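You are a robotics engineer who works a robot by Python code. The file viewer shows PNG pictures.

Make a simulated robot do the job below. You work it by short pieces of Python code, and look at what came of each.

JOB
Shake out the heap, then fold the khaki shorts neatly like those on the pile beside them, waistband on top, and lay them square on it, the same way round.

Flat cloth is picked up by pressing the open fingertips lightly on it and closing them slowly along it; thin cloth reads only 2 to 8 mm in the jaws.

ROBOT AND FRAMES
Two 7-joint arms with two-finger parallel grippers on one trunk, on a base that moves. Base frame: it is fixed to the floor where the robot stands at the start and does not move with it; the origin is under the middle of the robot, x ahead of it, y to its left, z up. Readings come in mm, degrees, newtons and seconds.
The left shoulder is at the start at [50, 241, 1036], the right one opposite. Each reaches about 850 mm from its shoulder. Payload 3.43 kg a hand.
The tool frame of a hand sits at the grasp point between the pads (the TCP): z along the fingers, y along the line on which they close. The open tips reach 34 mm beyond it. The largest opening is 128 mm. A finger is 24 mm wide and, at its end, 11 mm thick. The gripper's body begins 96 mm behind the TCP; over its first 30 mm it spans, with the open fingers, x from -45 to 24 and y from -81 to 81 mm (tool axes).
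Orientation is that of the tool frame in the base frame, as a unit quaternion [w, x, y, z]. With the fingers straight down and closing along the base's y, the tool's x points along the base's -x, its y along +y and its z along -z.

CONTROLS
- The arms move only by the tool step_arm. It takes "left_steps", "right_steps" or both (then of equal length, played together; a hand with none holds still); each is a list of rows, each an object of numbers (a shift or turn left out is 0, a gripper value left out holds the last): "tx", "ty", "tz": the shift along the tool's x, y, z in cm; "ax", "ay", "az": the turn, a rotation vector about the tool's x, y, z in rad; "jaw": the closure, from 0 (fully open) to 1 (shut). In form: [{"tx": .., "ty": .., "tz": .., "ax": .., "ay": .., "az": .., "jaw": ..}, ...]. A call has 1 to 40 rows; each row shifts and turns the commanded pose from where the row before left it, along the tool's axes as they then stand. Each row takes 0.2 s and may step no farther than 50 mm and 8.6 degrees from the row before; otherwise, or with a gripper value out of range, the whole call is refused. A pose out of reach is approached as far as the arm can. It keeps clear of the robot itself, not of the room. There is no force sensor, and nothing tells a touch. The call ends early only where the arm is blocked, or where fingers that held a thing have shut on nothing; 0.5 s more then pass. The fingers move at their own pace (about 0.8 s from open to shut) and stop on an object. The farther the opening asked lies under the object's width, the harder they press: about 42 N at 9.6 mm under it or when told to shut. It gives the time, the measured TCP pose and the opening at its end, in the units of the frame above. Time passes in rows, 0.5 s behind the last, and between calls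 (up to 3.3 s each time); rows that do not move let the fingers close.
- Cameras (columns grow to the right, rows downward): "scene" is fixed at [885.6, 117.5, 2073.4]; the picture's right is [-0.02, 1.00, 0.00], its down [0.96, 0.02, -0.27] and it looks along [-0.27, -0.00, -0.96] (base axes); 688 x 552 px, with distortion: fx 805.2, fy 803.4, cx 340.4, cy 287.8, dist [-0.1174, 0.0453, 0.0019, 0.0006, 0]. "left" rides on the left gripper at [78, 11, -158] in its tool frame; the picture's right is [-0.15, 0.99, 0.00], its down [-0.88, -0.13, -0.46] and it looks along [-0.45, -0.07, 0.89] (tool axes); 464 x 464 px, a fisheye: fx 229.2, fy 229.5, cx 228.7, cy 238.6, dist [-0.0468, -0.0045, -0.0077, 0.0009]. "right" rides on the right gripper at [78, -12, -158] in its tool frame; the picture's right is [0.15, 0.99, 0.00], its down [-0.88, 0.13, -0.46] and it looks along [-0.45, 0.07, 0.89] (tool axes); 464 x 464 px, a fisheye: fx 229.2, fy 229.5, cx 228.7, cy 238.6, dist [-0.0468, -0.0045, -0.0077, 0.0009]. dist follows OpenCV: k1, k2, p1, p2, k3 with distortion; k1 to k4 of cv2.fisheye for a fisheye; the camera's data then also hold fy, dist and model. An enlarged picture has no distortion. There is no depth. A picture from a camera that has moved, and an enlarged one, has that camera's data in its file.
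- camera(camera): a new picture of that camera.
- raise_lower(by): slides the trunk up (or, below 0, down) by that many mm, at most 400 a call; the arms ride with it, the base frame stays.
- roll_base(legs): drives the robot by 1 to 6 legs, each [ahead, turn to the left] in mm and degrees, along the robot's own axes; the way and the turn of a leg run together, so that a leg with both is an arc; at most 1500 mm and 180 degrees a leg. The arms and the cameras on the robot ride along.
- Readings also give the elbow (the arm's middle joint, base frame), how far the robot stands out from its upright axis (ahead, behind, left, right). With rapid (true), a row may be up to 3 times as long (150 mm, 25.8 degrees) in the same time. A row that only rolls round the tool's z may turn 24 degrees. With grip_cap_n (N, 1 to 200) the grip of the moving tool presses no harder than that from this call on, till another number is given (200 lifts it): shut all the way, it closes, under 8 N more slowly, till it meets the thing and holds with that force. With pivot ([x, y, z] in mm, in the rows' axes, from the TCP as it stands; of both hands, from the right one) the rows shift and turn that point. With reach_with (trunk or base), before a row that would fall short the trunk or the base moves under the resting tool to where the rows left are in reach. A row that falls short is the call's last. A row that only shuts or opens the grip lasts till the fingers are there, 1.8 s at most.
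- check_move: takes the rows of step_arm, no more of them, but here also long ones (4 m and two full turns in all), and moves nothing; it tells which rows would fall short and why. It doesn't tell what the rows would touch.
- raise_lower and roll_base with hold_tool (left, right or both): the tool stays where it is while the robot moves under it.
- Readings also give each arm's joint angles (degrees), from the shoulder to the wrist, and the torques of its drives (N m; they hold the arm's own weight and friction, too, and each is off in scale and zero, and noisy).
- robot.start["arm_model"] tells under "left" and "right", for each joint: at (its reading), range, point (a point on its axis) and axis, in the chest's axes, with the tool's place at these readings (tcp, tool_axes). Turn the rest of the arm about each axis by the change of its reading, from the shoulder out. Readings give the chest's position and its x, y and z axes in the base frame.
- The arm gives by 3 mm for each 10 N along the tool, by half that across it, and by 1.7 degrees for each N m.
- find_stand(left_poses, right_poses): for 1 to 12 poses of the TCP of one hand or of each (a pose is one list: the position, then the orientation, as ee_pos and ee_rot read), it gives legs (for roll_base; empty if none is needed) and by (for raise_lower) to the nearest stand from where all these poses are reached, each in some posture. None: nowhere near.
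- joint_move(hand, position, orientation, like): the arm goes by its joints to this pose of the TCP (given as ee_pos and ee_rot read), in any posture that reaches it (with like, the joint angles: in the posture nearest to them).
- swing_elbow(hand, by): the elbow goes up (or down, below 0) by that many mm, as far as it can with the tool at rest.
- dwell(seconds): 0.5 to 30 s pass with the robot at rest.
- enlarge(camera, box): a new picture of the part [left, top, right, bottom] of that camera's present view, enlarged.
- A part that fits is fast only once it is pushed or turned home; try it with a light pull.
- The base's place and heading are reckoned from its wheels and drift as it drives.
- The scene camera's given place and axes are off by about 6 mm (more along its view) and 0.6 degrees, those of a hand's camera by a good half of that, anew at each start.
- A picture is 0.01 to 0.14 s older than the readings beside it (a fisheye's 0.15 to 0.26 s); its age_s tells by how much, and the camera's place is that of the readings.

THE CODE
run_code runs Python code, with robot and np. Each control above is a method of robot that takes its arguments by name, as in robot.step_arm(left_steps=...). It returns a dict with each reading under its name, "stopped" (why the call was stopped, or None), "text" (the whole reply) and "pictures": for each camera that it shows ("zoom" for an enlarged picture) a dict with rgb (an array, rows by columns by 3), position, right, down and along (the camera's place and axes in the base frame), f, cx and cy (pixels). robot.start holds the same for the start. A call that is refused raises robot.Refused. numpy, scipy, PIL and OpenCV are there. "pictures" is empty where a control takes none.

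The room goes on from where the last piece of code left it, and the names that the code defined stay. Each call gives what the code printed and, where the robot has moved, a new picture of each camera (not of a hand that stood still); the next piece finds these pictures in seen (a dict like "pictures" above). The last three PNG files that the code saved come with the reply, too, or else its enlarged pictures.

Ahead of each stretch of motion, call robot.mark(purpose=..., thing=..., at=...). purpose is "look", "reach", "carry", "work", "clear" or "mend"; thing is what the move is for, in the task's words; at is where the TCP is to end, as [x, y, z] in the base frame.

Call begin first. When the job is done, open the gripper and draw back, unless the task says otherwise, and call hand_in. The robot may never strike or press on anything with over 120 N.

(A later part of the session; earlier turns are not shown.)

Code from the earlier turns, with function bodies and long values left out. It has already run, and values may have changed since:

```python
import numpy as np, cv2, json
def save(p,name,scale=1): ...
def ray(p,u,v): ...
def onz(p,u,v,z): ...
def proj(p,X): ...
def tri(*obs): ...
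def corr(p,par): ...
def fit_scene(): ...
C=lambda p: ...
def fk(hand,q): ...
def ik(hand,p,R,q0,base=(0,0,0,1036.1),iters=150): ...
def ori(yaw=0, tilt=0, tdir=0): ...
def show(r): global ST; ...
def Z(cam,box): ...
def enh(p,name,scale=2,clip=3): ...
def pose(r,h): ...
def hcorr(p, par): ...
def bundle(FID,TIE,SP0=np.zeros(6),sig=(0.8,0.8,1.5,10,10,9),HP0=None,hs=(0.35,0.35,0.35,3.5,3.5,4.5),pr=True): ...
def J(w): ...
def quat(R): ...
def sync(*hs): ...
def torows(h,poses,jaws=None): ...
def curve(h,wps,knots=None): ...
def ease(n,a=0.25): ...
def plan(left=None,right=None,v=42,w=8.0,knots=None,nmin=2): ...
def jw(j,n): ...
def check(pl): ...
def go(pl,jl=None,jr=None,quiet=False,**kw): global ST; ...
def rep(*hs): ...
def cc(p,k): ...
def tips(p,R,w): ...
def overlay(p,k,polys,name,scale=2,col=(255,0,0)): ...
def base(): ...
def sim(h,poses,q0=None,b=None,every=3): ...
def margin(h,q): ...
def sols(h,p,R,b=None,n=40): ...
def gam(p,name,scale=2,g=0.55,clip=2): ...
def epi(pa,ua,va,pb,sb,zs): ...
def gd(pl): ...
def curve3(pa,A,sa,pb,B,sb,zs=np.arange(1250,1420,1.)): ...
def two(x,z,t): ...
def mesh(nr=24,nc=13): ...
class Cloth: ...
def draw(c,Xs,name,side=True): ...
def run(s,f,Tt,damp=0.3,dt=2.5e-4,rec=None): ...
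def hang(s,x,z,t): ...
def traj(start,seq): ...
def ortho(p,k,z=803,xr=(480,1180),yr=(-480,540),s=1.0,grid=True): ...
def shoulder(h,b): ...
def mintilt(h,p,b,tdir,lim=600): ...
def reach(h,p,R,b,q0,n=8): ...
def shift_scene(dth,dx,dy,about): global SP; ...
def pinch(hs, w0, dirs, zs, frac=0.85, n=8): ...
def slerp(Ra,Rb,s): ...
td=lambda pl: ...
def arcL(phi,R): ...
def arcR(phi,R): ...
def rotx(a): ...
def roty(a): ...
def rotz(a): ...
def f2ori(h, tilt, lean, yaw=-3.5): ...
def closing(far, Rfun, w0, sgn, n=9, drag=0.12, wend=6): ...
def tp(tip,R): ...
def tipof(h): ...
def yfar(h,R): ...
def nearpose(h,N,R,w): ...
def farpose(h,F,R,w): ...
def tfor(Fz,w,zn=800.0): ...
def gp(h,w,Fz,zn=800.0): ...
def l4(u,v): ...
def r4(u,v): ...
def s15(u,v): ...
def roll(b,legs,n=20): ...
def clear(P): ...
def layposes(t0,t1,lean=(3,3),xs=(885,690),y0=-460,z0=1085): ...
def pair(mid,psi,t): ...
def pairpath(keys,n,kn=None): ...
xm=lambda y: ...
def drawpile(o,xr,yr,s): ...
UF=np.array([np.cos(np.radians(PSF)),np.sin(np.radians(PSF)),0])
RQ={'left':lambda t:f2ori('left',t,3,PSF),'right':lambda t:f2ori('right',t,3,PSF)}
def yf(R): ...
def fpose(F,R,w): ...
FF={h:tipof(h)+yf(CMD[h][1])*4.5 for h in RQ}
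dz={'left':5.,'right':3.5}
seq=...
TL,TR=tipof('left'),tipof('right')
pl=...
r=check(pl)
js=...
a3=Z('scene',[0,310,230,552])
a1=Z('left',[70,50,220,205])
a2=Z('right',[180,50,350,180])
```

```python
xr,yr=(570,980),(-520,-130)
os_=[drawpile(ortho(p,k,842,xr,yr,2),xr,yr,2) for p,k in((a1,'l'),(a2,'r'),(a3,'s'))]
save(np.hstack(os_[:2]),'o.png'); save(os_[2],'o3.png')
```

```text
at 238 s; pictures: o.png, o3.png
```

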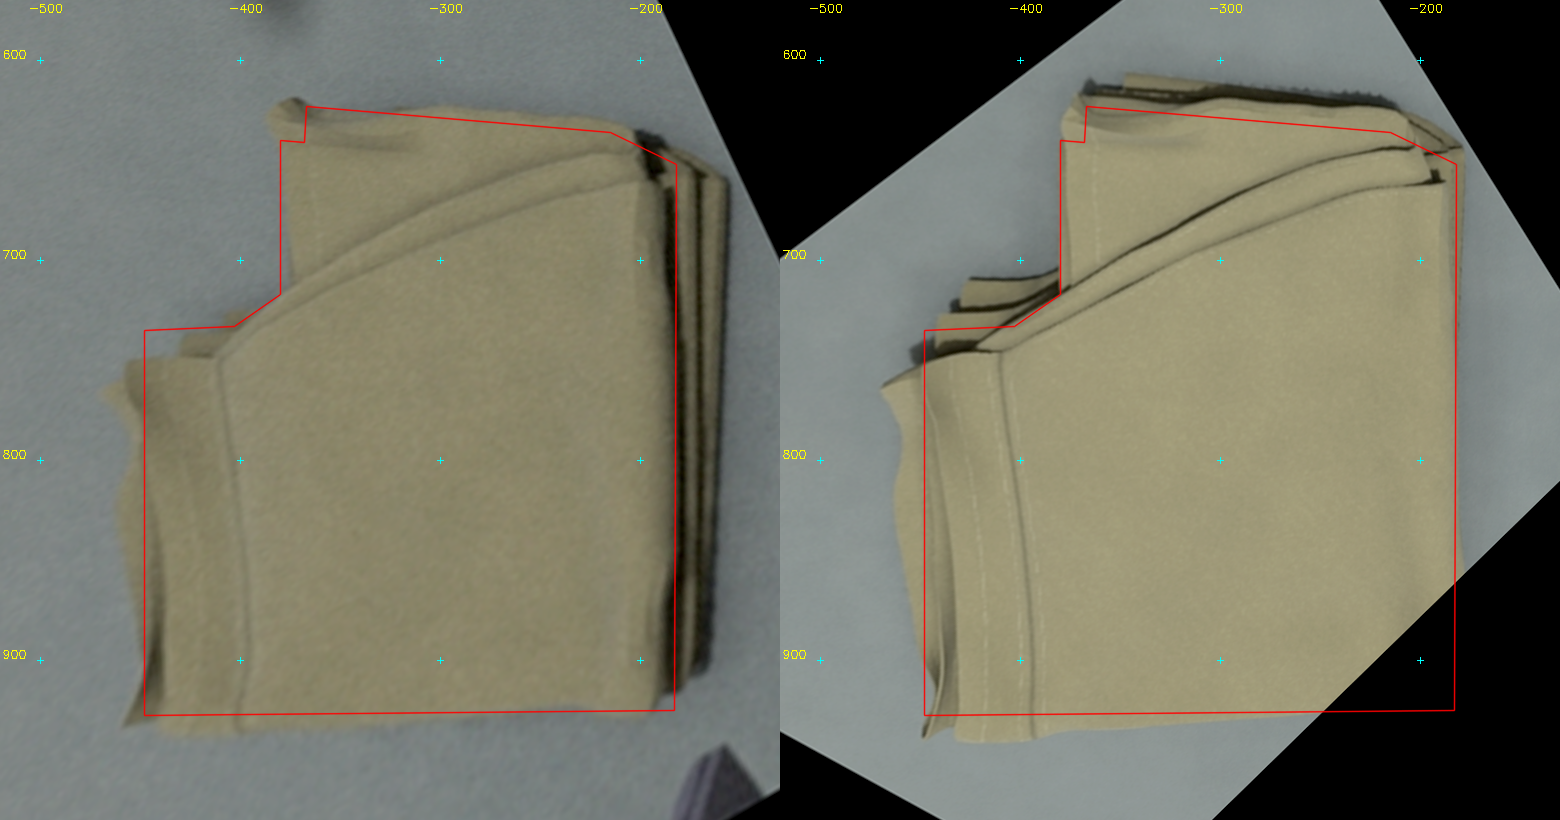

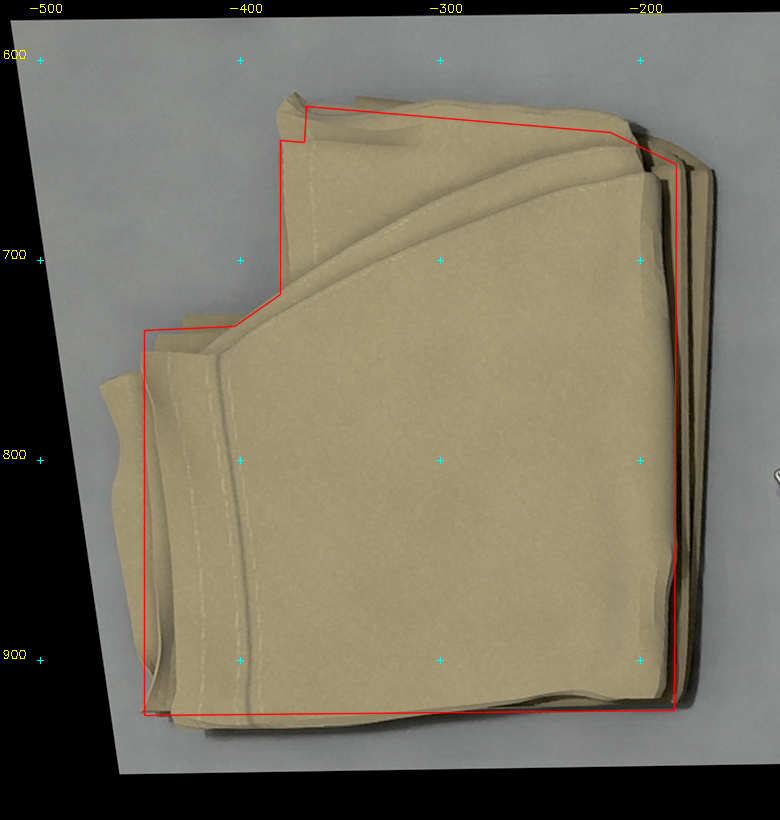

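Request:
hand_in()

```text
Handed in.
```

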